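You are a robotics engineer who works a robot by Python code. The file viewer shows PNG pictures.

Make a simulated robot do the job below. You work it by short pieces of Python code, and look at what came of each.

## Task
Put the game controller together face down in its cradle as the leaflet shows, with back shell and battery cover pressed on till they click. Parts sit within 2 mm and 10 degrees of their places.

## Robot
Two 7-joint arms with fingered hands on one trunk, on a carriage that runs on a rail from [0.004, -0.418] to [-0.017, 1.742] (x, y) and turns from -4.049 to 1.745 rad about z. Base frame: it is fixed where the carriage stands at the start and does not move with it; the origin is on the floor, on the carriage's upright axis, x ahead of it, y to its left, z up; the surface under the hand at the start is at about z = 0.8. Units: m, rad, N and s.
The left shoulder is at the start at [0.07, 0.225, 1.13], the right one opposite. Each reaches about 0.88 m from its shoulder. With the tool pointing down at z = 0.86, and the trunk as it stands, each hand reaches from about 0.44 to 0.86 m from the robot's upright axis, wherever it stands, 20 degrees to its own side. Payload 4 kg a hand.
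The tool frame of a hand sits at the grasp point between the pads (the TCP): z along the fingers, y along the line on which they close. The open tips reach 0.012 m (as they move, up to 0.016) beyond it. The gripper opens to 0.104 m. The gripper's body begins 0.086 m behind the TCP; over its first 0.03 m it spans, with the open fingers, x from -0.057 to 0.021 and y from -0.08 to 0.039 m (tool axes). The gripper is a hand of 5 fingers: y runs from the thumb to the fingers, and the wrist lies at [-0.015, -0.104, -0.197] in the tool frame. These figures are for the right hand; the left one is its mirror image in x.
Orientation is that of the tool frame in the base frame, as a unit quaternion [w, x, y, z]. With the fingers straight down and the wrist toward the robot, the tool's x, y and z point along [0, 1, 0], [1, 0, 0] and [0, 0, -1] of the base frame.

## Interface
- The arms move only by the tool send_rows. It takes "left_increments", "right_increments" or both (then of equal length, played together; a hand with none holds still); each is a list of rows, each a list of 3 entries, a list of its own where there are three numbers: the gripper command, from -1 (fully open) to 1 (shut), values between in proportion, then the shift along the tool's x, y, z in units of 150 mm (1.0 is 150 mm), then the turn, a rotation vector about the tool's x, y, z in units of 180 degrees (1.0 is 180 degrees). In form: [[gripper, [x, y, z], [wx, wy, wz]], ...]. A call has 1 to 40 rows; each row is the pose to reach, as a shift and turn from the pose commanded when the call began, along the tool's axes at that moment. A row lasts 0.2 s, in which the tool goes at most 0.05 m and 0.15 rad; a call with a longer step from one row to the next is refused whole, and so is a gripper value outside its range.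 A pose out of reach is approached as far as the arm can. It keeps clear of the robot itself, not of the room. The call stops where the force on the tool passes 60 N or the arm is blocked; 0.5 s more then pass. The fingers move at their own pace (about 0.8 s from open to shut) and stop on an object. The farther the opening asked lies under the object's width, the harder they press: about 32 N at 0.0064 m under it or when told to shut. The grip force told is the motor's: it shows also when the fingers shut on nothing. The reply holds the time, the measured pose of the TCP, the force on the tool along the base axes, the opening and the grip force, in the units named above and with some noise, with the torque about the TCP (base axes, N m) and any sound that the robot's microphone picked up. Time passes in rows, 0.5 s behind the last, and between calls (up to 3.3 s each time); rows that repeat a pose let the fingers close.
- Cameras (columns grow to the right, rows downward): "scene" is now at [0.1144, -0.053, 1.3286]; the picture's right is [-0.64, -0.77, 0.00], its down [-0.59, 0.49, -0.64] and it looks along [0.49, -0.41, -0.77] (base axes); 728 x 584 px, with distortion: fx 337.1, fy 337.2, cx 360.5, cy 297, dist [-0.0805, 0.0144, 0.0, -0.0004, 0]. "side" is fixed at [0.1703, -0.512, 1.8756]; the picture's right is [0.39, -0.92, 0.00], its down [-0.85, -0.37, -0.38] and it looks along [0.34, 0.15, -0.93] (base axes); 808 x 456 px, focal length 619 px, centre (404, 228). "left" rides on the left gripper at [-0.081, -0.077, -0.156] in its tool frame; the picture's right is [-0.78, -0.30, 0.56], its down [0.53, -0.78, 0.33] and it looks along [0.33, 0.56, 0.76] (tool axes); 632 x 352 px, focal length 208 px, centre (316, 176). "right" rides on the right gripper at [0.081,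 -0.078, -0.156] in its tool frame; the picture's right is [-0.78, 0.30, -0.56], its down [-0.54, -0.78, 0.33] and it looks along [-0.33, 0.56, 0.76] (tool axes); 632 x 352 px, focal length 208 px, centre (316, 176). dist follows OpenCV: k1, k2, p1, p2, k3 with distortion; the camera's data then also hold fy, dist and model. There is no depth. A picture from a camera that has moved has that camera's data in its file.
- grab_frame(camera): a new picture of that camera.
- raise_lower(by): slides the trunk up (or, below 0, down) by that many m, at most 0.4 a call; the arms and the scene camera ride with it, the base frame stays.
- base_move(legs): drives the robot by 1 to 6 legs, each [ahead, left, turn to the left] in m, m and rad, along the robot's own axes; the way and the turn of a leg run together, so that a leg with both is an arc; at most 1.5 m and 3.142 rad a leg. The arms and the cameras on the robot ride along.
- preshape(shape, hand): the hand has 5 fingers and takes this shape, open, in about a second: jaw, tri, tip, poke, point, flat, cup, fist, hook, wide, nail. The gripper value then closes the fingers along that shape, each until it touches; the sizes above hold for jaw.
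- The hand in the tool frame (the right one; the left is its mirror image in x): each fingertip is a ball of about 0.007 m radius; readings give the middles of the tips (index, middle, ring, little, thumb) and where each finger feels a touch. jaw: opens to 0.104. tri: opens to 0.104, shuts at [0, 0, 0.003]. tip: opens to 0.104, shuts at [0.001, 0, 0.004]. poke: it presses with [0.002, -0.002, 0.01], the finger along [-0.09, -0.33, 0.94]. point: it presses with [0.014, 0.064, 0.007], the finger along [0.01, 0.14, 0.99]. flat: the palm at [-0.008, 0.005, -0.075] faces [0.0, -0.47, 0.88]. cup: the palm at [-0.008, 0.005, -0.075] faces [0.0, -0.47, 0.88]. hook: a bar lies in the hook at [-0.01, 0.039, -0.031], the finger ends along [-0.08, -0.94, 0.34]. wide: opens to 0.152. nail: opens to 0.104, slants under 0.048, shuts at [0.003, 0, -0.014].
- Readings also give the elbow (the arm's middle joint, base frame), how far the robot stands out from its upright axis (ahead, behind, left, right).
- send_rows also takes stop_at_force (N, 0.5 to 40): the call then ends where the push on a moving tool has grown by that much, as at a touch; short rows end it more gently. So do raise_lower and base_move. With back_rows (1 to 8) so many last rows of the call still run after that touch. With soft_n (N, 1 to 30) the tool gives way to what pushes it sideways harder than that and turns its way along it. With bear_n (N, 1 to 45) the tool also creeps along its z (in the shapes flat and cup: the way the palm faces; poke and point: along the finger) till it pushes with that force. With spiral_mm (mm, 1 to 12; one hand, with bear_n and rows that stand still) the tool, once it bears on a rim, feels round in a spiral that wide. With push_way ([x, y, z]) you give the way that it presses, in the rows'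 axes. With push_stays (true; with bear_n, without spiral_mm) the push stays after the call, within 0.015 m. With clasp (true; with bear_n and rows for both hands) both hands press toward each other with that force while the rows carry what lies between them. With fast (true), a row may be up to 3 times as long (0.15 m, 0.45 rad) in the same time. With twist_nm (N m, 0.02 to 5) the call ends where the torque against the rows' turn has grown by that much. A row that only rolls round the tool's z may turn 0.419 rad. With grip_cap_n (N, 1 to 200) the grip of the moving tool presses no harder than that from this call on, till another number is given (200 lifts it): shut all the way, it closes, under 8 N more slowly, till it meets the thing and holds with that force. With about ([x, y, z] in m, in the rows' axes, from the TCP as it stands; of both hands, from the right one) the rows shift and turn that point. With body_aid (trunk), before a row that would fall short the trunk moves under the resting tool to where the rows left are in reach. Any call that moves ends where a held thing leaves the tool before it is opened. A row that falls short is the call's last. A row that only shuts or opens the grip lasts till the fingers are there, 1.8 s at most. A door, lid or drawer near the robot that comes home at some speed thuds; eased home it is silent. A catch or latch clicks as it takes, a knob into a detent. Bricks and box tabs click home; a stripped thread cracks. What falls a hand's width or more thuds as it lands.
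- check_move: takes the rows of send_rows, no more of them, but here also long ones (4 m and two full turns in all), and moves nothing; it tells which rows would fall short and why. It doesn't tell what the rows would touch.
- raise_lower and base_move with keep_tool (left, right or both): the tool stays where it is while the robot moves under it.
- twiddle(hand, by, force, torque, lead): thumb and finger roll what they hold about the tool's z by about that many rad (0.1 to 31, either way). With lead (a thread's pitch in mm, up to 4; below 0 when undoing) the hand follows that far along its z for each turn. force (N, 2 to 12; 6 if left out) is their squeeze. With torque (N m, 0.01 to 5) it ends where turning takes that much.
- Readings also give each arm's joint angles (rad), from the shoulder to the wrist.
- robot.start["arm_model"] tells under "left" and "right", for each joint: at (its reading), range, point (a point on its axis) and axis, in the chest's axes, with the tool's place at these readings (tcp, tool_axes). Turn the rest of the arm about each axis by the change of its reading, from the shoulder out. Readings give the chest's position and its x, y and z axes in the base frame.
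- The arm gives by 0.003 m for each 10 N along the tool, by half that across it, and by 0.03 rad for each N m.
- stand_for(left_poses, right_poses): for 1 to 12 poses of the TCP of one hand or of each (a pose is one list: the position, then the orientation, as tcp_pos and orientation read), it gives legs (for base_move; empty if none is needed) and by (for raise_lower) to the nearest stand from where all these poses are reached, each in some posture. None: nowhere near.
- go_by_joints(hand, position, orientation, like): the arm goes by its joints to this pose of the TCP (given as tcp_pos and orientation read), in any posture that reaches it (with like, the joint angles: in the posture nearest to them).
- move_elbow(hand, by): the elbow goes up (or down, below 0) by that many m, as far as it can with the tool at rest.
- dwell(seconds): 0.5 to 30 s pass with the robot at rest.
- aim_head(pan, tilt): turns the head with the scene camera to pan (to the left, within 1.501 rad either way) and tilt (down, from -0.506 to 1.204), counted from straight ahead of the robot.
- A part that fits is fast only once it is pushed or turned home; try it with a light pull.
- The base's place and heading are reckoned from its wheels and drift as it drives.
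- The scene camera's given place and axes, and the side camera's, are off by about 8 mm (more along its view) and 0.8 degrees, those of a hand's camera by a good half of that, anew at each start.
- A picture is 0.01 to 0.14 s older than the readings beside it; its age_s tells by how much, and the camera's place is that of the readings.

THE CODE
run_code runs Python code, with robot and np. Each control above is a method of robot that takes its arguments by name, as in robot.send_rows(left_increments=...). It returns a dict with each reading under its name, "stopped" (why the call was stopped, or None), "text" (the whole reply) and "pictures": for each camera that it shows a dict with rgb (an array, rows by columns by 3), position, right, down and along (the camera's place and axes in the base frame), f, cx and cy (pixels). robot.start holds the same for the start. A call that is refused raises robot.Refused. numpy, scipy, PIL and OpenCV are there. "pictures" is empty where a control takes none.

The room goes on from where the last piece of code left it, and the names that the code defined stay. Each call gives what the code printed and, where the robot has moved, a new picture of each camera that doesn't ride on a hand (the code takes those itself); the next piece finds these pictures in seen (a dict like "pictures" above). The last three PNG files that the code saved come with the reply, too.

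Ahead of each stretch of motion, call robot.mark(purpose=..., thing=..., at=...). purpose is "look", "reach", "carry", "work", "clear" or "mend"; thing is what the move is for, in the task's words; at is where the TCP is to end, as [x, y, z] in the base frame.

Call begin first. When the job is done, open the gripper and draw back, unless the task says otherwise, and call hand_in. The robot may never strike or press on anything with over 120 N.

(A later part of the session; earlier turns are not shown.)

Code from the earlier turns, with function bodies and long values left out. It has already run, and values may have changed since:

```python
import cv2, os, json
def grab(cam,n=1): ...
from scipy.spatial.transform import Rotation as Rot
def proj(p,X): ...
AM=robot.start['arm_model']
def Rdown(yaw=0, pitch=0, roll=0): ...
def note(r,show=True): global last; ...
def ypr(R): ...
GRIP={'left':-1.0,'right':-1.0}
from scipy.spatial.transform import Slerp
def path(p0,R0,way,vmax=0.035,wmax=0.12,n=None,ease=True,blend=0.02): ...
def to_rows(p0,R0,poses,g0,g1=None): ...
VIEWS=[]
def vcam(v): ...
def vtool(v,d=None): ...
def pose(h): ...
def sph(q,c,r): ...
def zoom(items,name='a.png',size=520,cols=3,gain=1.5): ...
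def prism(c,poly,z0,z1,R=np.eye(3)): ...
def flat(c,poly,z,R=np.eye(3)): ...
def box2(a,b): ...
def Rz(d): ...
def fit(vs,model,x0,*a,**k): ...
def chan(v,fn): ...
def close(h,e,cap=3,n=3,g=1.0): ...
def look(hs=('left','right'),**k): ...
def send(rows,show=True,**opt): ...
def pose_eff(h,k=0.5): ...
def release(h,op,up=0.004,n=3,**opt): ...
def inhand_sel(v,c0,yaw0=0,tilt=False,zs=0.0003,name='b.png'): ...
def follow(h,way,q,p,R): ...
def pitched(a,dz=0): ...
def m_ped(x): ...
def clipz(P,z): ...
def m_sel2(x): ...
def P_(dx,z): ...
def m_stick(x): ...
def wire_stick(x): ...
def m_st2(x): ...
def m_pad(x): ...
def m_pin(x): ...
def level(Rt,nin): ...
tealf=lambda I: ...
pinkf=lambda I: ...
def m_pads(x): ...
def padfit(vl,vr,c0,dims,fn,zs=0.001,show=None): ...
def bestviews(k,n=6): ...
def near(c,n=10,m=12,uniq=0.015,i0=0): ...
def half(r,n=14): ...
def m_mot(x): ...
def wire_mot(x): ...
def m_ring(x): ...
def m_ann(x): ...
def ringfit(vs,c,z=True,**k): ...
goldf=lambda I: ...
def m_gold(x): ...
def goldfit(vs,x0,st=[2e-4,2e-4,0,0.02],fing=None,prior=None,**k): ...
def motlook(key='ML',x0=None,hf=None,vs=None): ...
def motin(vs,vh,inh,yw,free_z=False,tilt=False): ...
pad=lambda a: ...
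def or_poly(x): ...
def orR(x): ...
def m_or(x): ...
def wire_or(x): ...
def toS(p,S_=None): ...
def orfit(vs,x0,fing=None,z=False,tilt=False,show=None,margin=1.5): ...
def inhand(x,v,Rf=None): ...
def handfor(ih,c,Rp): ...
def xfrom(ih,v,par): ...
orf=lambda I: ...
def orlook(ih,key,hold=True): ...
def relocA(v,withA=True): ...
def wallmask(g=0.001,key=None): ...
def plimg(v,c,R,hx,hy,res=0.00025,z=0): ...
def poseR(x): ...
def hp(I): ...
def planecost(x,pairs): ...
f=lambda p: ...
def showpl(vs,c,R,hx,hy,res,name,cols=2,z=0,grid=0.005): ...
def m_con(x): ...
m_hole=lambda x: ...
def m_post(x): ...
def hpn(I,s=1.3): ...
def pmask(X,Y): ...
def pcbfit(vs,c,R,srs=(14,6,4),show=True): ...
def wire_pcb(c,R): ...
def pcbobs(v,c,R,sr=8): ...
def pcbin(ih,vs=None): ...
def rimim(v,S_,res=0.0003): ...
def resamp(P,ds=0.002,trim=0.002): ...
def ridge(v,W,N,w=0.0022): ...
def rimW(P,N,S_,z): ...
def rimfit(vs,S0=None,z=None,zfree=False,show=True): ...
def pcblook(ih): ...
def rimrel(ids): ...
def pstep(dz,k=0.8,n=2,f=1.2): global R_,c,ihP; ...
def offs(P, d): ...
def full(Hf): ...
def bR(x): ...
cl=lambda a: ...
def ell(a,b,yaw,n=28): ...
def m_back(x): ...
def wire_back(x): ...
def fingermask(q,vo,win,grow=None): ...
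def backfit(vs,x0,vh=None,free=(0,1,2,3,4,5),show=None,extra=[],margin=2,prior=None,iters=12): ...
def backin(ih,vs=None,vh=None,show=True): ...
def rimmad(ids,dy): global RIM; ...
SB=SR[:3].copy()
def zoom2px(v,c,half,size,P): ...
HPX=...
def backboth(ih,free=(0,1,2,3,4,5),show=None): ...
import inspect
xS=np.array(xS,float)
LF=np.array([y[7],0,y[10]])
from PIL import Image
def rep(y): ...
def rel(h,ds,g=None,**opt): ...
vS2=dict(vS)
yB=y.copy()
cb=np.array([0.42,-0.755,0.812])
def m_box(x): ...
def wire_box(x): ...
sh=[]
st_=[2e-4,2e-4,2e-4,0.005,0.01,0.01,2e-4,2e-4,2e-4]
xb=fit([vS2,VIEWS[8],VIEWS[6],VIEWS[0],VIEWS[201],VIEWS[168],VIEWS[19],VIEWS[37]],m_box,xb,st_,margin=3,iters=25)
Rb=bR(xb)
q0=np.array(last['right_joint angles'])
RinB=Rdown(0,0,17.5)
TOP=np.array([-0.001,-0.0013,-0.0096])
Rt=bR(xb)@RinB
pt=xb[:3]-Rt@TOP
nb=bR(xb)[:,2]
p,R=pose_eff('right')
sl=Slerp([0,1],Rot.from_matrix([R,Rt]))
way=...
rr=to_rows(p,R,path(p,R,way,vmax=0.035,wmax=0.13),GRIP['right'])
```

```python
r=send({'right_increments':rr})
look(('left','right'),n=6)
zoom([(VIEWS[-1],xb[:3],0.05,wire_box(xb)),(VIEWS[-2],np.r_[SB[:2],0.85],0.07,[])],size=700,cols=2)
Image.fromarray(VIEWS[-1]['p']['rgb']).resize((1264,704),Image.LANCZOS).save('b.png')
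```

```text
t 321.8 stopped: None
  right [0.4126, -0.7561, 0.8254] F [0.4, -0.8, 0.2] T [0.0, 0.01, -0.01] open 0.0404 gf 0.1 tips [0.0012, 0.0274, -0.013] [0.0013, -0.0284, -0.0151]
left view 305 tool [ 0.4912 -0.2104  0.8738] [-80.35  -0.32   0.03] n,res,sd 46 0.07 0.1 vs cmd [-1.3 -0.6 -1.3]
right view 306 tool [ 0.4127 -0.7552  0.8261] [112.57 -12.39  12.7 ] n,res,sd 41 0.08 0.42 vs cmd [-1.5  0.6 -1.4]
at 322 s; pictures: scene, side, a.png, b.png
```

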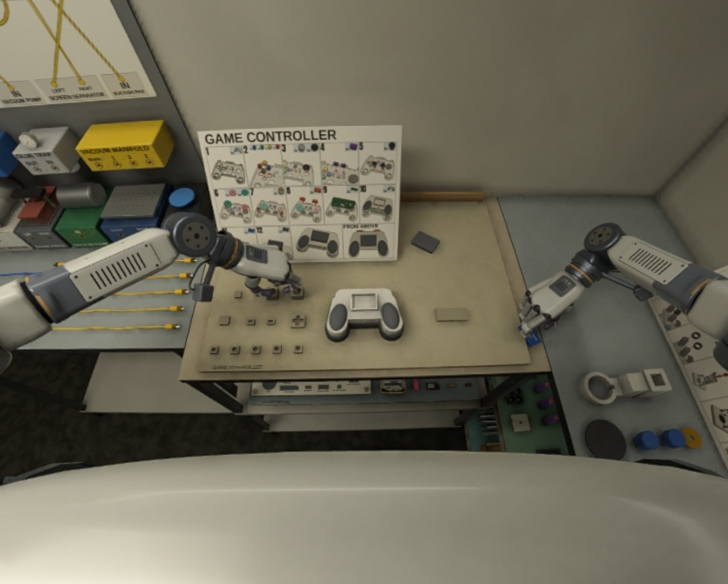

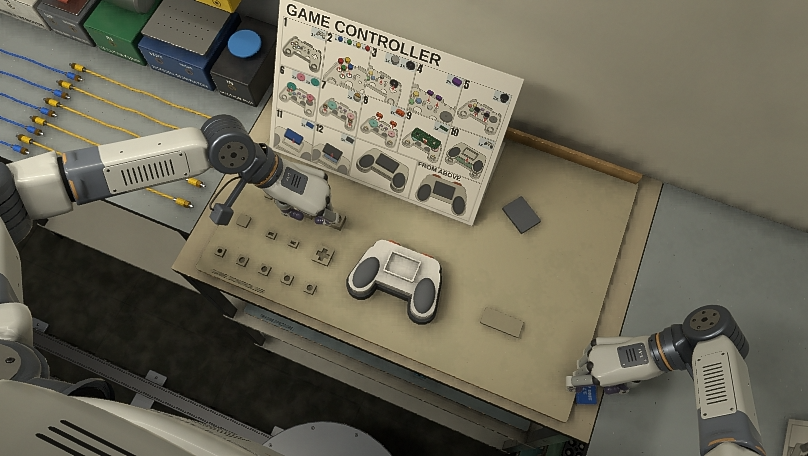

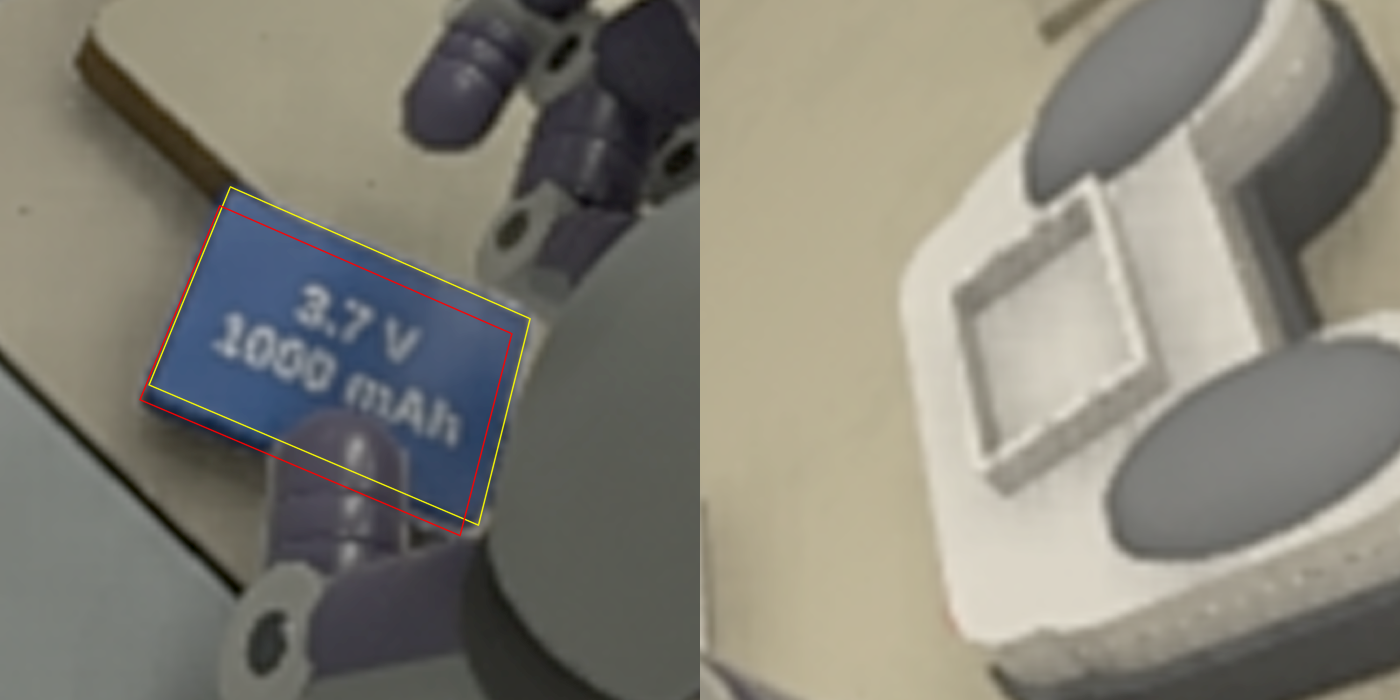

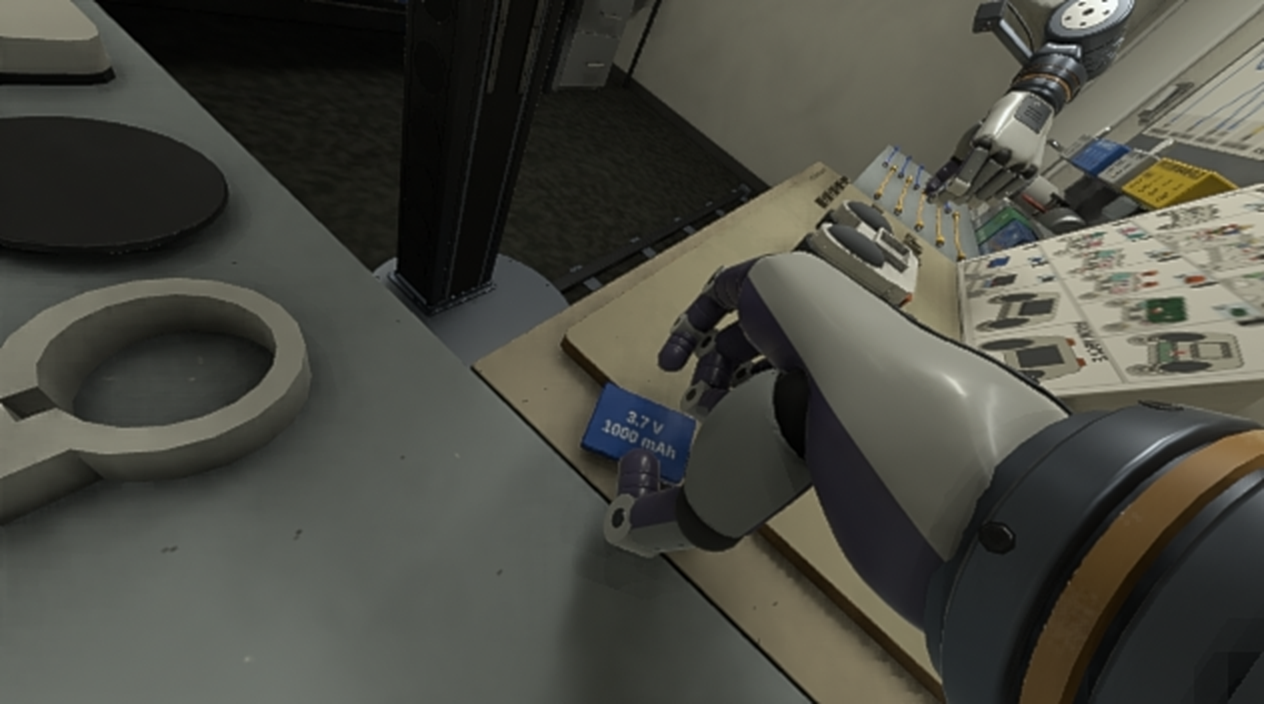

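```python
v=VIEWS[306]
print(HPX)
TH=[(305,250),(307,230),(312,223),(322,222),(329,228),(331,240),(345,236),(345,222),(352,208),(420,170),(420,290),(300,290)]
sh=[]
x1=fit([v,vS2,VIEWS[8],VIEWS[6],VIEWS[0],VIEWS[201],VIEWS[168]],m_box,xb,st_,margin=2.5,iters=25,fing=[{'px':TH,'v':v}],show=sh)
x2=fit([v],m_box,x1,[2e-4,2e-4,0,0.005,0,0,2e-4,2e-4,0],margin=2.5,iters=25,fing=[{'px':TH,'v':v}],show=sh)
print(np.degrees(x1[3:6])); print(flat(x1[:3],box2(*x1[6:8]),-x1[8],bR(x1)))
Image.fromarray(np.hstack(sh)).save('a.png')
s=grab('side',6); vS3=dict(vS2); vS3['p']=dict(s)
sh=[]; yy=backfit([VIEWS[305]],yB,None,free=(0,1,3),show=sh); rep(yy)
yy=backfit([VIEWS[305],vS3],yB,None,free=(0,1,2,3,4,5),show=sh); rep(yy)
zoom([(vS3,np.r_[SB[:2],0.85],0.1,[]),(v,np.r_[SB[:2],0.85],0.1,[])],size=700,cols=2,name='b.png')
```

```text
[[307.7717 224.2169]
 [324.9071 218.3081]
 [330.8158 234.5572]
 [339.6789 238.9887]
 [343.2242 213.8766]
 [340.5653 200.5819]
 [344.1105 190.2416]
 [327.8615 188.7644]
 [324.9071 178.4241]
 [339.6789 154.7891]
 [378.0858 125.2453]
 [428.3102 131.1541]
 [428.3102 228.6484]
 [398.7664 246.3747]
 [366.2683 277.3956]
 [330.8158 274.4412]
 [310.1352 271.4868]
 [298.3177 261.1465]
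 [307.1808 243.4203]]
fit [0.41844, -0.75223, 0.81345, 1.95859, 0.26407, 0.00621, 0.03329, 0.0492, 0.00665] sd [0.04, 0.03, 0.05, 1.33, 2.75, 2.16, 0.05, 0.05, 0.08] rms [np.float64(6.7), np.float64(6.0), np.float64(6.5), np.float64(6.7), np.float64(6.6), np.float64(5.1), np.float64(6.0)]
fit [0.41849, -0.75222, 0.81345, 1.97114, 0.26407, 0.00621, 0.03313, 0.049, 0.00665] sd [0.06, 0.1, 0.0, 3.62, 0.0, 0.0, 0.08, 0.13, 0.0] rms [np.float64(6.7)]
[112.2188  15.1301   0.3558]
[[ 0.3893 -0.7446  0.8088]
 [ 0.4349 -0.7266  0.8134]
 [ 0.4475 -0.7564  0.8053]
 [ 0.4019 -0.7744  0.8007]]
back vs rim [0.01 0.91] yaw 0.4 z 0.8489 tilt [-0.34  0.01]
back vs rim [ 0.3  -0.15] yaw 0.22 z 0.848 tilt [-0.37  0.29]
at 322 s; pictures: b.png
```

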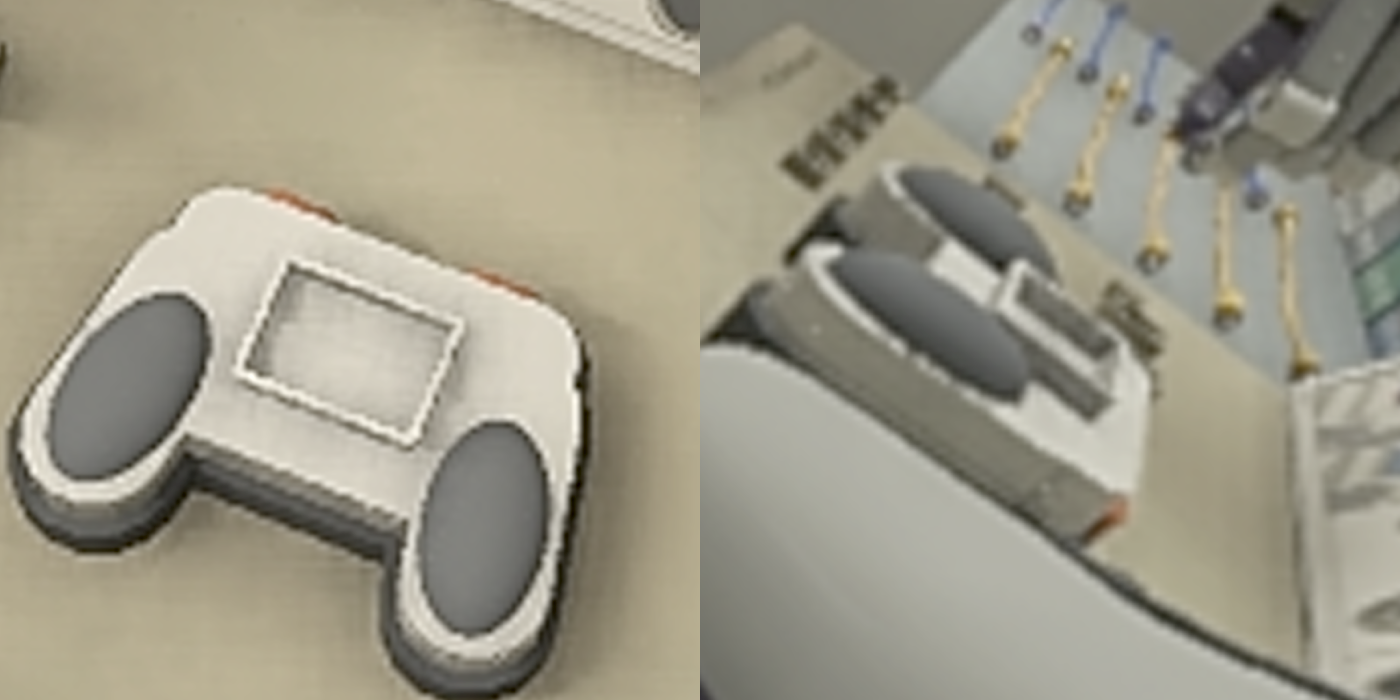

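```python
xb=x1.copy(); xb[2]=0.8138; xb[4]=0.25
Rt=bR(xb)@RinB; pt=xb[:3]-Rt@TOP; nb=bR(xb)[:,2]; print(pt,ypr(Rt))
p,R=pose_eff('right')
r=send({'right_increments':to_rows(p,R,path(p,R,[(pt+nb*0.010,Rt),(pt,Rt)],n=4,ease=False,blend=0),GRIP['right'])},stop_at_force=3)
look(('right',),n=6); v=VIEWS[-1]; p,R=vtool(v); print('err',((pt-p)*1000).round(2))
def boxin(x0,v,free=(0,1,3),extra=[],vs=[],show=None,prior=None):
    s_=np.zeros(9)
    for j in free: s_[j]=st_[j]
    return fit([v]+vs,m_box,x0,s_,margin=2.5,iters=20,fing=[{'px':TH,'v':v},v]+extra,show=show,verbose=False,prior=prior)
x2=boxin(xb,v); print('top in hand',(R.T@(x2[:3]-p)*1000).round(2),ypr(bR(x2).T@R).round(1))
zoom([(v,xb[:3],0.05,wire_box(x2))],size=800,cols=1)
```

```text
[ 0.4143 -0.7503  0.8052] [112.8269 -13.3769  12.3182]
t 323.1 stopped: None
  right [0.4161, -0.7497, 0.8044] F [0.0, -0.5, -0.3] T [0.0, 0.0, 0.02] open 0.0404 gf 0.1 tips [0.0012, 0.0274, -0.013] [0.0013, -0.0284, -0.0151]
right view 307 tool [ 0.4147 -0.751   0.8058] [112.67 -13.3   12.35] n,res,sd 43 0.1 0.4 vs cmd [-0.5 -0.4 -0.1]
err [-0.4   0.75 -0.57]
top in hand [-1.11 -0.79 -8.9 ] [-1.3  0.1 17.5]
at 323 s; pictures: scene, side, a.png
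```

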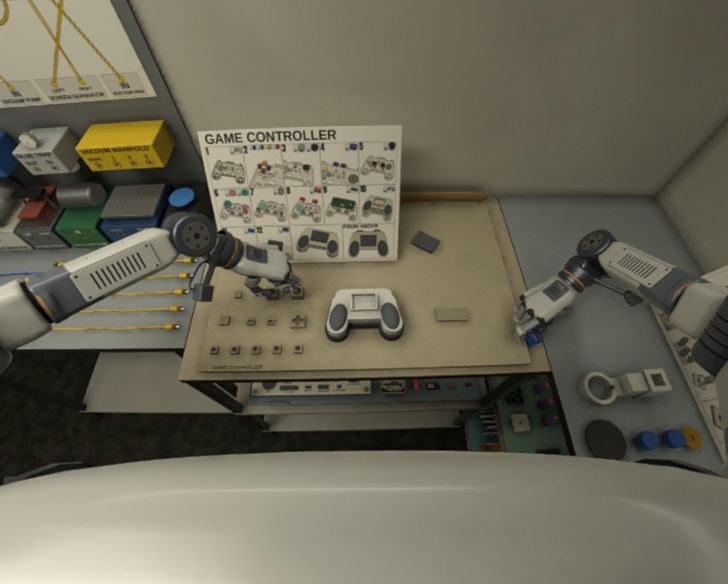

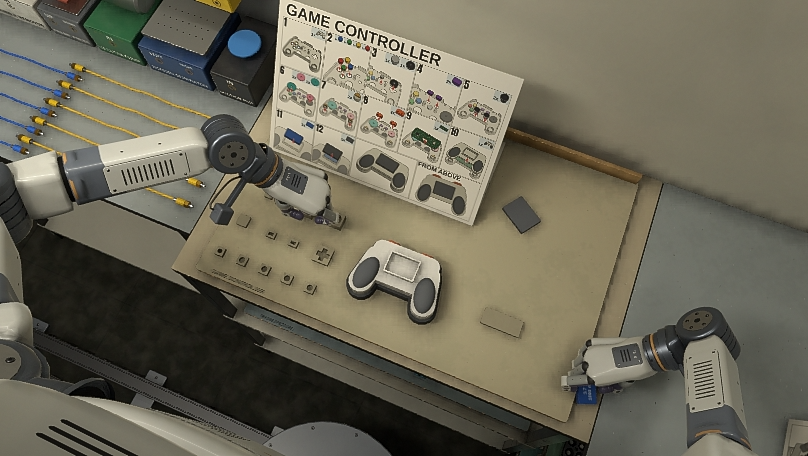

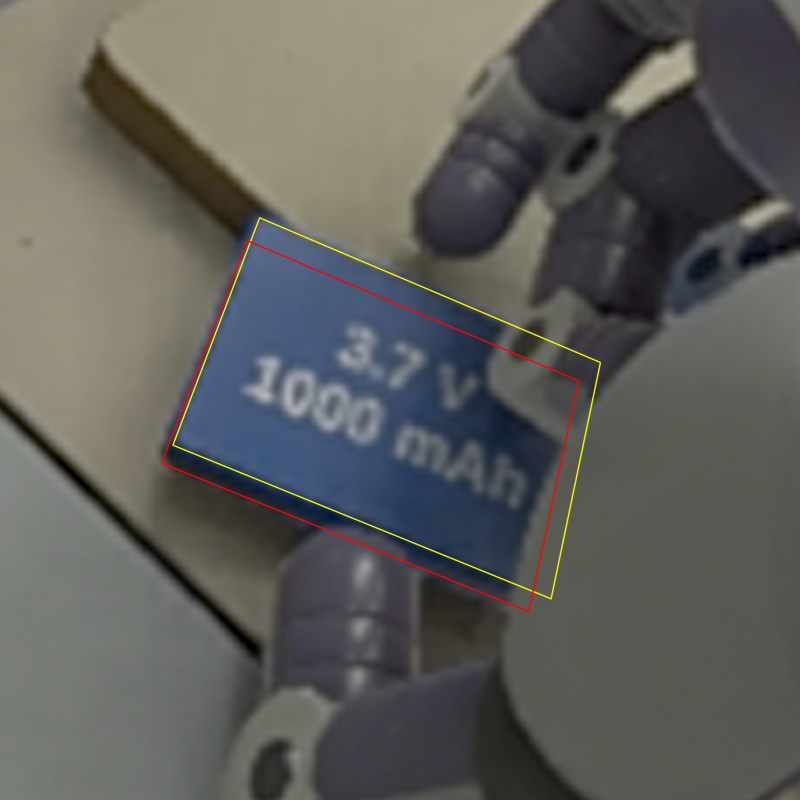

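```python
e=R@np.array([0,0.0005,0.0010])
r=close('right',e,cap=6,n=3)
look(('right',),n=4); v=VIEWS[-1]; p,R=vtool(v)
x2=boxin(xb,v,extra=[{'px':HPX,'v':v}]); print('top in hand',(R.T@(x2[:3]-p)*1000).round(2),ypr(bR(x2).T@R).round(1))
zoom([(v,xb[:3],0.05,wire_box(x2))],size=800,cols=1)
```

```text
t 324.2 stopped: None
  right [0.4149, -0.7503, 0.8033] F [0.4, 0.5, 1.4] T [0.03, 0.01, -0.01] open 0.0279 gf 6.2 tips [0.0025, 0.0213, -0.013] [0.0013, -0.0244, -0.0145]
  > left_mean force: [-0.01, -0.09, 0.23]
  > right_mean force: [-0.08, -0.33, 0.48]
  > right_touch: [[-0.001, 0.0165, -0.009], -, -, -, [-0.0002, -0.0181, -0.0083]]
right view 308 tool [ 0.4145 -0.7512  0.8044] [112.64 -13.24  12.3 ] n,res,sd 44 0.1 0.34 vs cmd [-0.2 -1.2 -0.7]
top in hand [ -0.84  -1.44 -10.44] [-1.7  0.2 17.4]
at 324 s; pictures: scene, side, a.png
```

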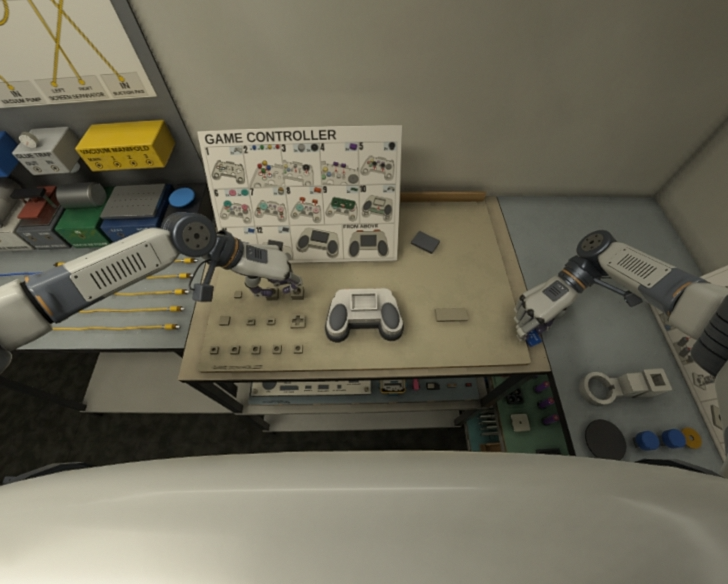

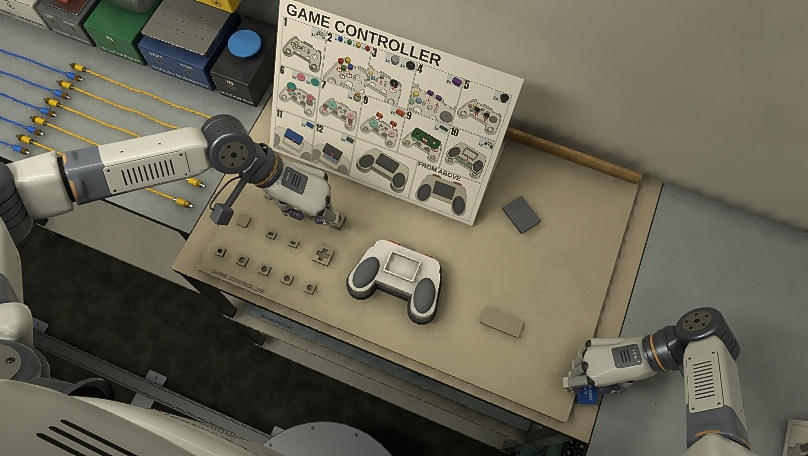

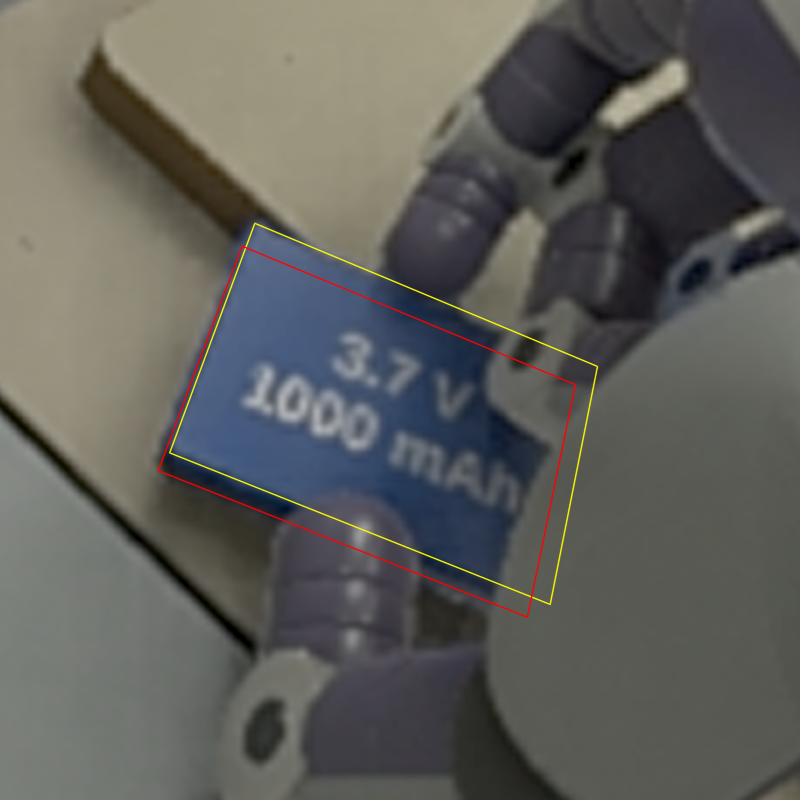

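```python
print(last['time_s'],last['right_opening'],len(VIEWS),GRIP)
v=VIEWS[308]; ihB=inhand(x2,v,bR(x2))
FC=yB[:3]+bR(yB)@LF; print('frame top centre',FC,np.degrees(yB[3]))
p,R=pose_eff('right')
robot.mark(purpose='carry',thing='battery',at=[float(a) for a in handfor(ihB,FC+[0,0,0.004],Rz(np.degrees(yB[3])))[0]])
r=send({'right_increments':to_rows(p,R,[(p+np.array(d),R) for d in ([0,-0.0005,0.004],[0,-0.0005,0.012],[0.001,0.003,0.021],[0.002,0.008,0.028])],GRIP['right'])})
look(('right',),n=4); v=VIEWS[-1]; p,R=vtool(v)
x0=xfrom(ihB,v,[]); x0=np.r_[x0[:6],xb[6:]]
zoom([(v,x0[:3],0.05,wire_box(x0))],size=800,cols=1)
```

```text
324.2 0.0279 309 {'left': 0.6346153846153846, 'right': 1.0}
frame top centre [ 0.4815 -0.3878  0.858 ] 0.7956402624573389
t 325.4 stopped: None
  right [0.4161, -0.7415, 0.8322] F [0.0, 0.3, -0.8] T [-0.01, 0.01, 0.03] open 0.0271 gf 2.7 tips [0.0031, 0.0194, -0.0134] [0.0026, -0.0242, -0.0137]
  > right_touch: [[-0.0007, 0.0157, -0.008], -, -, -, [-0.0011, -0.0175, -0.0077]]
right view 309 tool [ 0.4163 -0.742   0.8327] [112.69 -13.18  12.32] n,res,sd 47 0.11 0.39 vs cmd [-0.3  0.  -0.3]
at 325 s; pictures: scene, side, a.png
```

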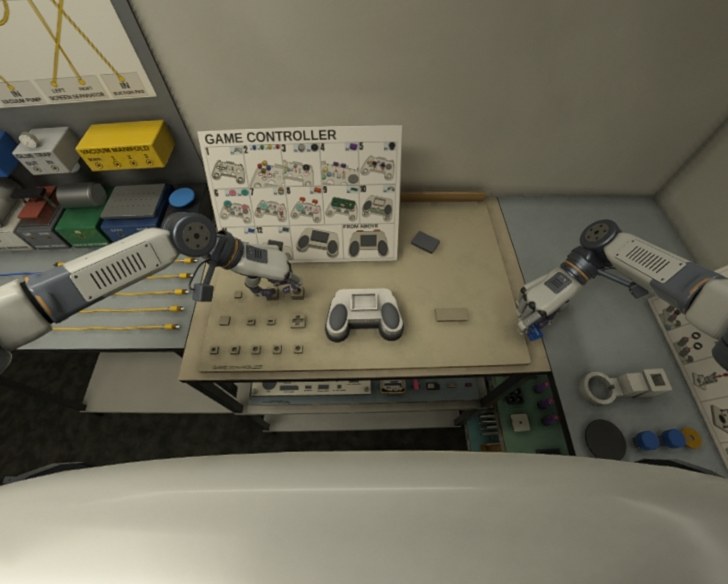

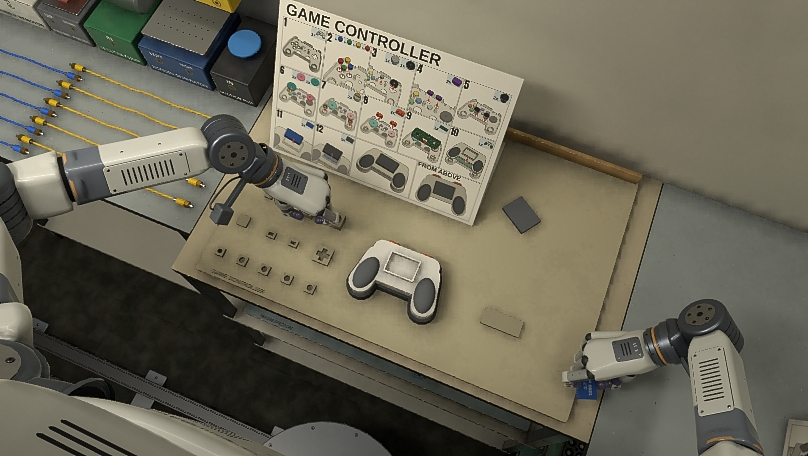

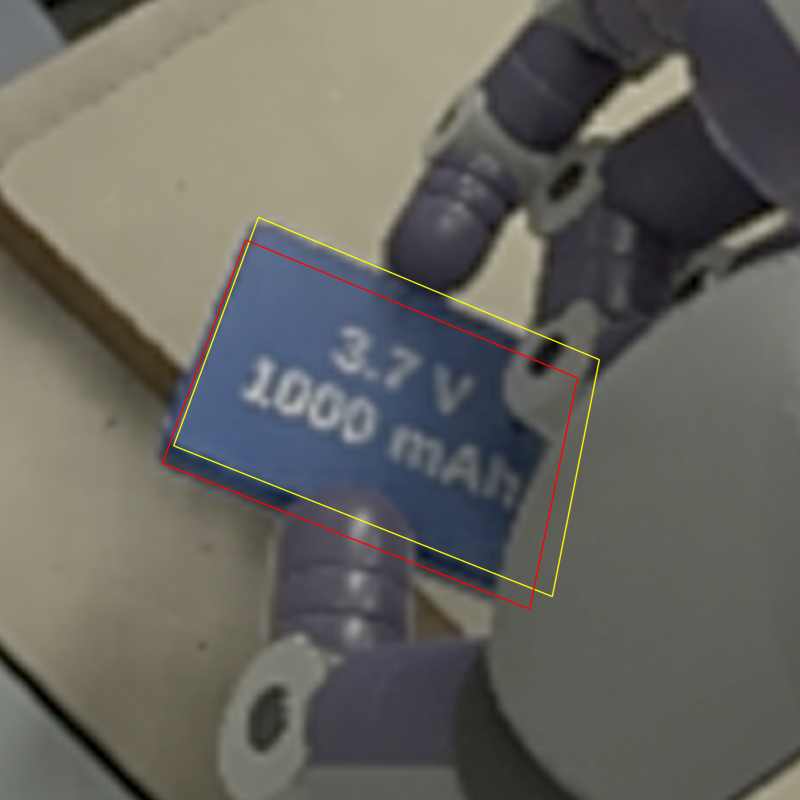

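```python
YF=np.degrees(yB[3])
ph,Rh=handfor(ihB,FC+[0,0,0.015],Rz(YF)); print(ph,ypr(Rh))
p,R=pose_eff('right'); sl=Slerp([0,1],Rot.from_matrix([R,Rh]))
def at(t,z): return (np.r_[(p*(1-t)+ph*t)[:2],z],sl(min(1,t*1.08)).as_matrix())
way=[at(0.2,0.868),at(0.55,0.888),at(0.93,0.886),(ph,Rh)]
rr=to_rows(p,R,path(p,R,way,vmax=0.03,wmax=0.12),GRIP['right']); print(len(rr)); t=robot.check_move(right_increments=rr)['text']; print(t)
if t.startswith('every row'):
    r=send({'right_increments':rr})
    look(('left','right'),n=6); vl,vr=VIEWS[-2],VIEWS[-1]
    x0=np.r_[xfrom(ihB,vr,[])[:6],xb[6:]]
    def wire_fr(): return [(np.vstack([T,T[:1]]),(0,255,0)) for T in [flat(FC,box2(xS[8]-2*xS[11],xS[9]-2*xS[11]),0,Rz(YF))]]
    zoom([(w,x0[:3]-[0,0,0.005],0.05,wire_box(x0)+wire_fr()) for w in (vl,vr)],size=760,cols=2)
```

```text
[ 0.483  -0.3838  0.8633] [-0.9167  0.1567 17.4397]
20
every row is in reach
right fingertips at the last pose, as now bent (base frame): [[0.502, -0.386, 0.876], [0.478, -0.409, 0.911], [0.476, -0.426, 0.913], [0.475, -0.439, 0.916], [0.458, -0.386, 0.876]]
t 329.8 stopped: None
  right [0.4828, -0.3852, 0.8623] F [0.8, 0.0, -0.7] T [-0.03, 0.01, 0.01] open 0.0272 gf 3.1 tips [0.002, 0.0198, -0.0126] [0.0026, -0.0242, -0.0137]
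  > right_touch: [[-0.0014, 0.0164, -0.0083], -, -, -, [-0.0011, -0.0187, -0.007]]
left view 310 tool [ 0.4913 -0.2106  0.874 ] [-80.34  -0.32   0.04] n,res,sd 41 0.07 0.1 vs cmd [-1.2 -0.8 -1.1]
right view 311 tool [ 0.4835 -0.3839  0.863 ] [-0.82 -0.21 17.62] n,res,sd 35 0.06 0.1 vs cmd [ 0.6 -0.  -1.7]
at 330 s; pictures: scene, side, a.png
```

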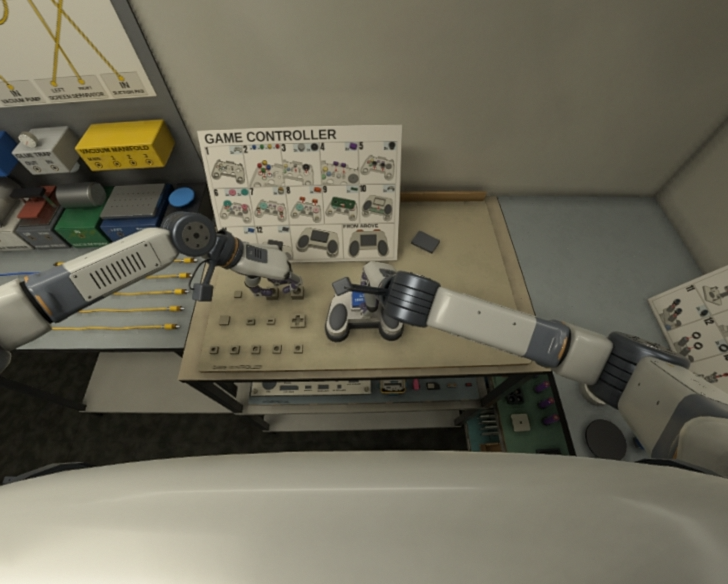

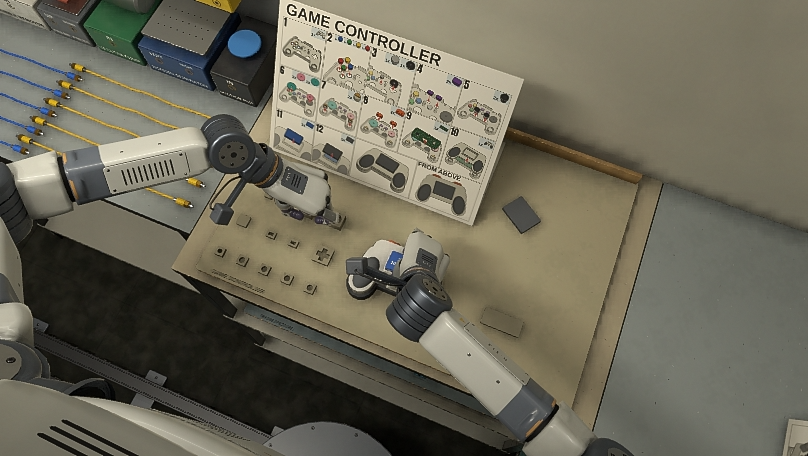

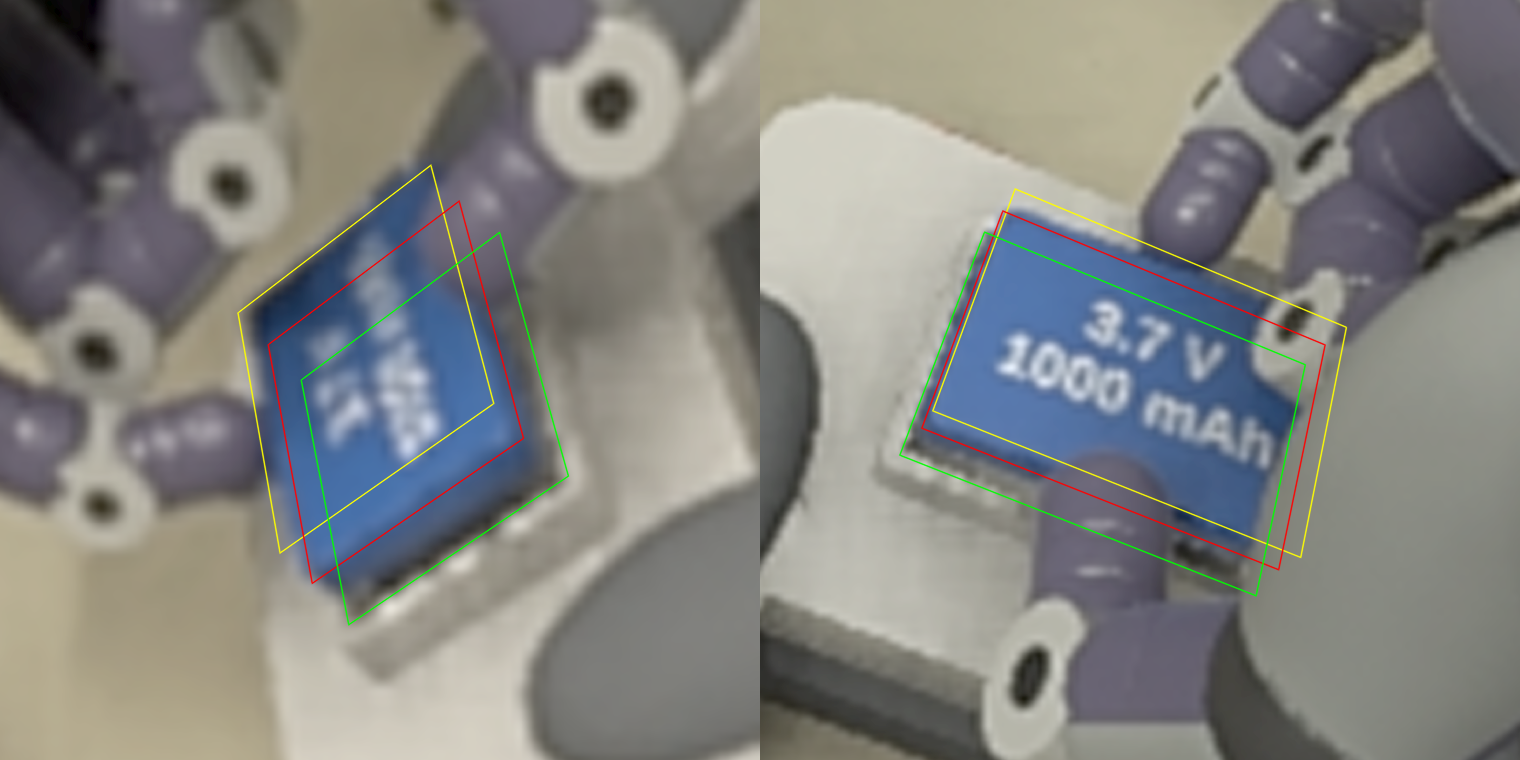

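```python
def bluev(v):
    w=dict(v); p_=dict(v['p']); f=p_['f32']; b=np.clip((f[...,2]-f[...,0])/(f[...,2]+f[...,0]+20),-0.1,1)
    p_['f32']=np.repeat((b*350+60)[...,None],3,2); w['p']=p_; return w
c0=x0[:3]-[0,0,0.005]
LT=zoom2px(vl,c0,0.05,760,[(415,230),(440,190),(470,120),(560,120),(560,240),(520,290),(480,315),(440,300),(420,270)]) if len(inspect.signature(zoom2px).parameters)==5 else None
print(LT)
```

```text
[[308.7283  77.7913]
 [311.1393  73.9338]
 [314.0324  67.1832]
 [322.7117  67.1832]
 [322.7117  78.7556]
 [318.8542  83.5775]
 [314.9967  85.9884]
 [311.1393  84.5419]
 [309.2105  81.6488]]
at 330 s; pictures: none, as the robot has not moved
```

```python
blue=lambda f: np.clip((f[...,2]-f[...,0])/(f[...,2]+f[...,0]+20),-0.1,0.25)*500+70
def batboth(x0,free=(0,1,2,3,4,5),show=None,bl=False,LTm=None):
    vl,vr=VIEWS[-2],VIEWS[-1]; s_=np.zeros(9)
    for j in free: s_[j]=st_[j]
    vs=[chan(vl,blue),chan(vr,blue)] if bl else [vl,vr]
    md=(lambda x:m_box(x)[:1]) if bl else m_box
    return fit(vs,md,x0,s_,margin=3,iters=25,fing=[{'px':HPX,'v':vr},vr,{'px':LT if LTm is None else LTm,'v':vl}],show=show,verbose=False)
def repb(x): 
    Rp=bR(x); bot=x[:3]-Rp[:,2]*x[8]
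    print('top',((x[:3]-FC)*1000).round(2),'bottom',((bot-FC)*1000).round(2),'yaw',round(np.degrees(x[3])-YF,2),'tilt',np.degrees(x[4:6]).round(2),'dims',(x[6:9]*1000).round(2))
xi=x0.copy(); xi[4]=-0.15; xi[2]-=0.001
sh=[]
xa=batboth(xi,show=sh); repb(xa)
xc=batboth(xa,bl=True,show=sh); repb(xc)
xd=batboth(xa,free=range(9)); repb(xd)
xe=batboth(xc,free=range(9),bl=True); repb(xe)
Image.fromarray(np.hstack(sh)).resize((1560,780)).save('b.png')
zoom([(w,x0[:3]-[0,0,0.005],0.05,wire_box(xd)) for w in (vl,vr)],size=760,cols=2)
```

```text
top [ 0.09  1.11 12.82] bottom [-0.12  0.32  6.22] yaw -1.16 tilt [-6.85  1.86] dims [33.29 49.2   6.65]
top [ 0.57  1.08 12.47] bottom [0.51 0.28 5.87] yaw -0.88 tilt [-6.98  0.57] dims [33.29 49.2   6.65]
top [-0.26  2.14 13.6 ] bottom [-0.73  0.51  2.51] yaw -1.99 tilt [-8.38  2.37] dims [33.07 47.17 11.22]
top [-0.04  3.53 15.51] bottom [-0.8   2.31  5.31] yaw -1.14 tilt [-6.8   4.22] dims [32.05 44.58 10.3 ]
at 330 s; pictures: b.png, a.png
```

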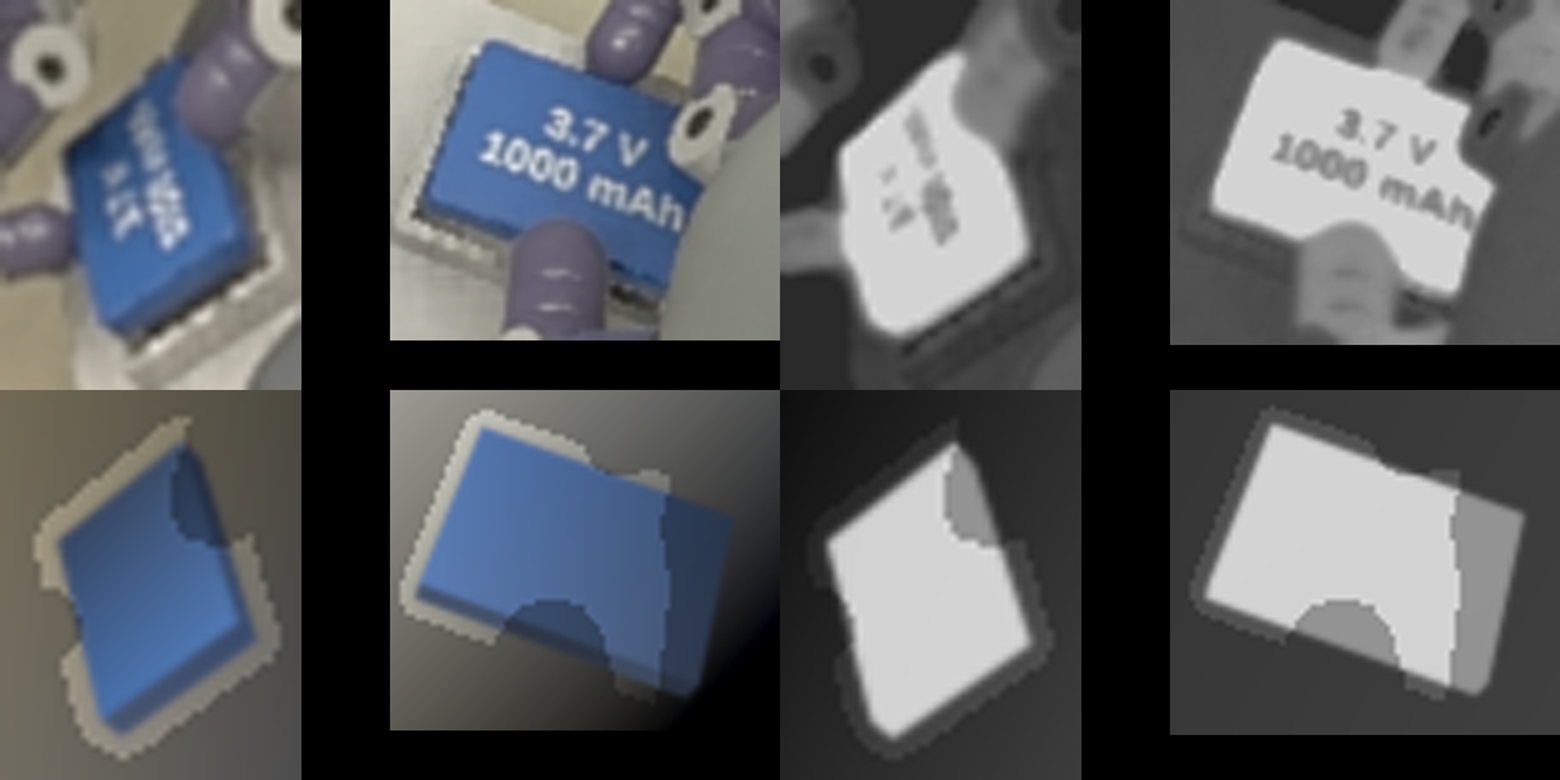

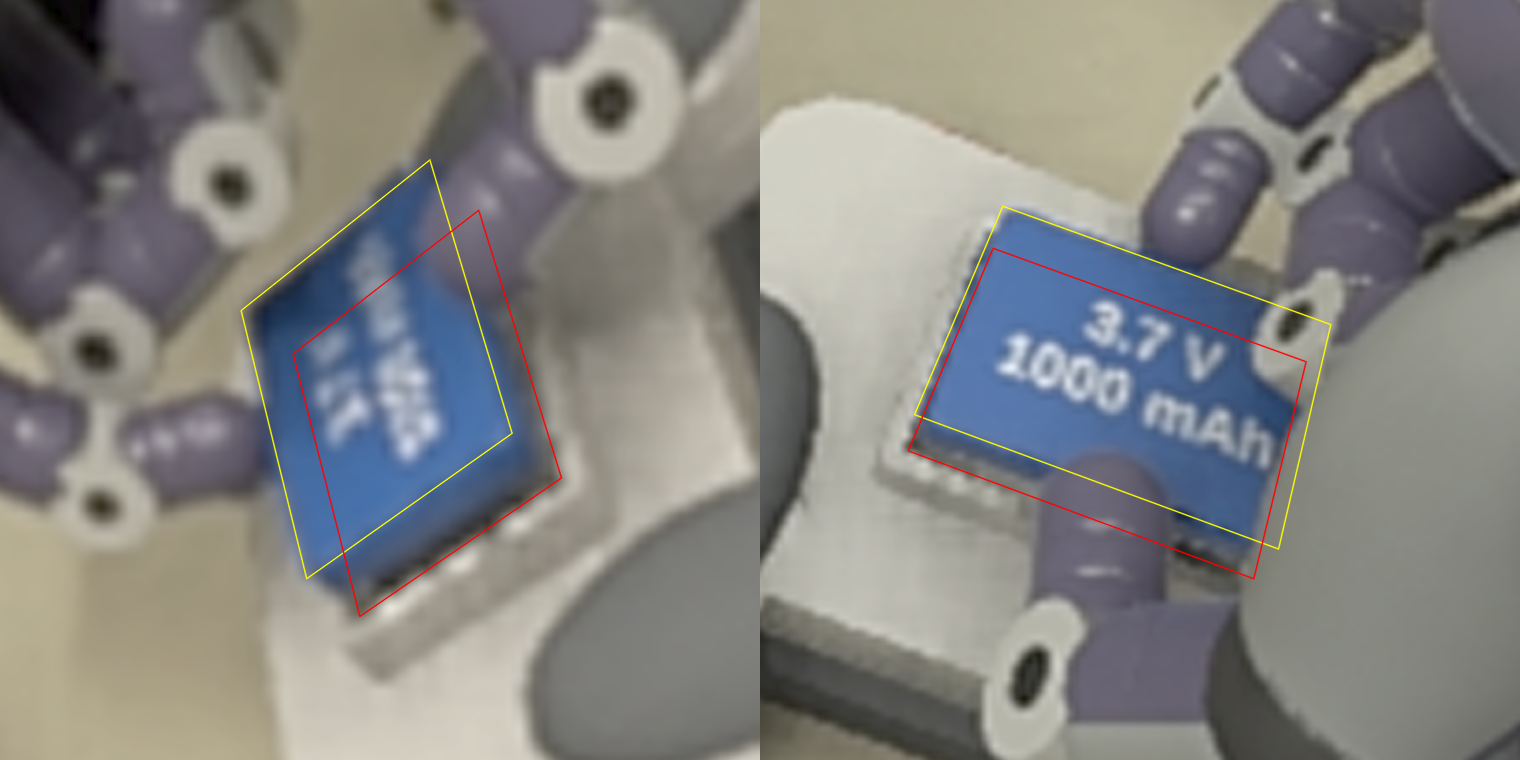

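```python
xm=(xa+xc)/2; ihB=inhand(xm,vr,bR(xm)); print(ihB[0]*1000)
ph,Rh=handfor(ihB,FC+[0,0,0.0087],Rz(YF)); print(ph,ypr(Rh))
p,R=pose_eff('right'); Rm=Slerp([0,1],Rot.from_matrix([R,Rh]))(0.75).as_matrix()
r=send({'right_increments':to_rows(p,R,path(p,R,[((p+ph)/2,Rm),(ph,Rh)],n=3,ease=False,blend=0),GRIP['right'])},stop_at_force=2.5)
look(('left','right'),n=6); vl,vr=VIEWS[-2],VIEWS[-1]
x0=np.r_[xfrom(ihB,vr,[])[:6],xb[6:]]; repb(x0)
def thumbL(vr,vl):
    p,R=vtool(vr); t=vr['tips'][4]; q=vcam(vl); d=np.array([0,-0.85,-0.5])
    P=np.vstack([proj(q,sph(q,R@(t+d*s)+p,r_)) for s,r_ in ((0,0.0085),(0.02,0.011))]); return cv2.convexHull(P.astype(np.float32))[:,0]
sh=[]; LT=thumbL(vr,vl)
xa=batboth(x0,show=sh); repb(xa)
xc=batboth(xa,bl=True,show=sh); repb(xc)
Image.fromarray(np.hstack(sh)).resize((1560,780)).save('b.png')
zoom([(w,x0[:3]-[0,0,0.005],0.05,wire_fr()) for w in (vl,vr)],size=760,cols=2)
```

```text
[-0.2742 -1.6107 -8.177 ]
[ 0.4833 -0.3841  0.8594] [ 0.1096 -1.3186 24.5534]
t 330.9 stopped: None
  right [0.4816, -0.3843, 0.8575] F [-0.9, -0.9, -0.5] T [0.03, -0.01, 0.01] open 0.0272 gf 3.1 tips [0.002, 0.0198, -0.0126] [0.0026, -0.0242, -0.0137]
  > right_touch: [[-0.0016, 0.0156, -0.0071], -, -, -, [-0.0019, -0.0173, -0.0067]]
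left view 312 tool [ 0.4912 -0.2105  0.874 ] [-80.35  -0.34  -0.02] n,res,sd 42 0.07 0.1 vs cmd [-1.3 -0.7 -1. ]
right view 313 tool [ 0.4824 -0.3842  0.8591] [-0.01 -1.19 24.64] n,res,sd 33 0.04 0.12 vs cmd [-0.6 -0.1 -1.2]
top [-0.86 -0.06  8.37] bottom [-0.87 -0.05  1.72] yaw -0.11 tilt [0.09 0.13] dims [33.29 49.2   6.65]
top [-0.2  -0.1   7.72] bottom [-0.15 -0.42  1.07] yaw -0.13 tilt [-2.75 -0.48] dims [33.29 49.2   6.65]
top [-0.44 -0.3   8.46] bottom [-0.47 -0.48  1.81] yaw -0.37 tilt [-1.58  0.22] dims [33.29 49.2   6.65]
at 331 s; pictures: scene, side, b.png, a.png
```

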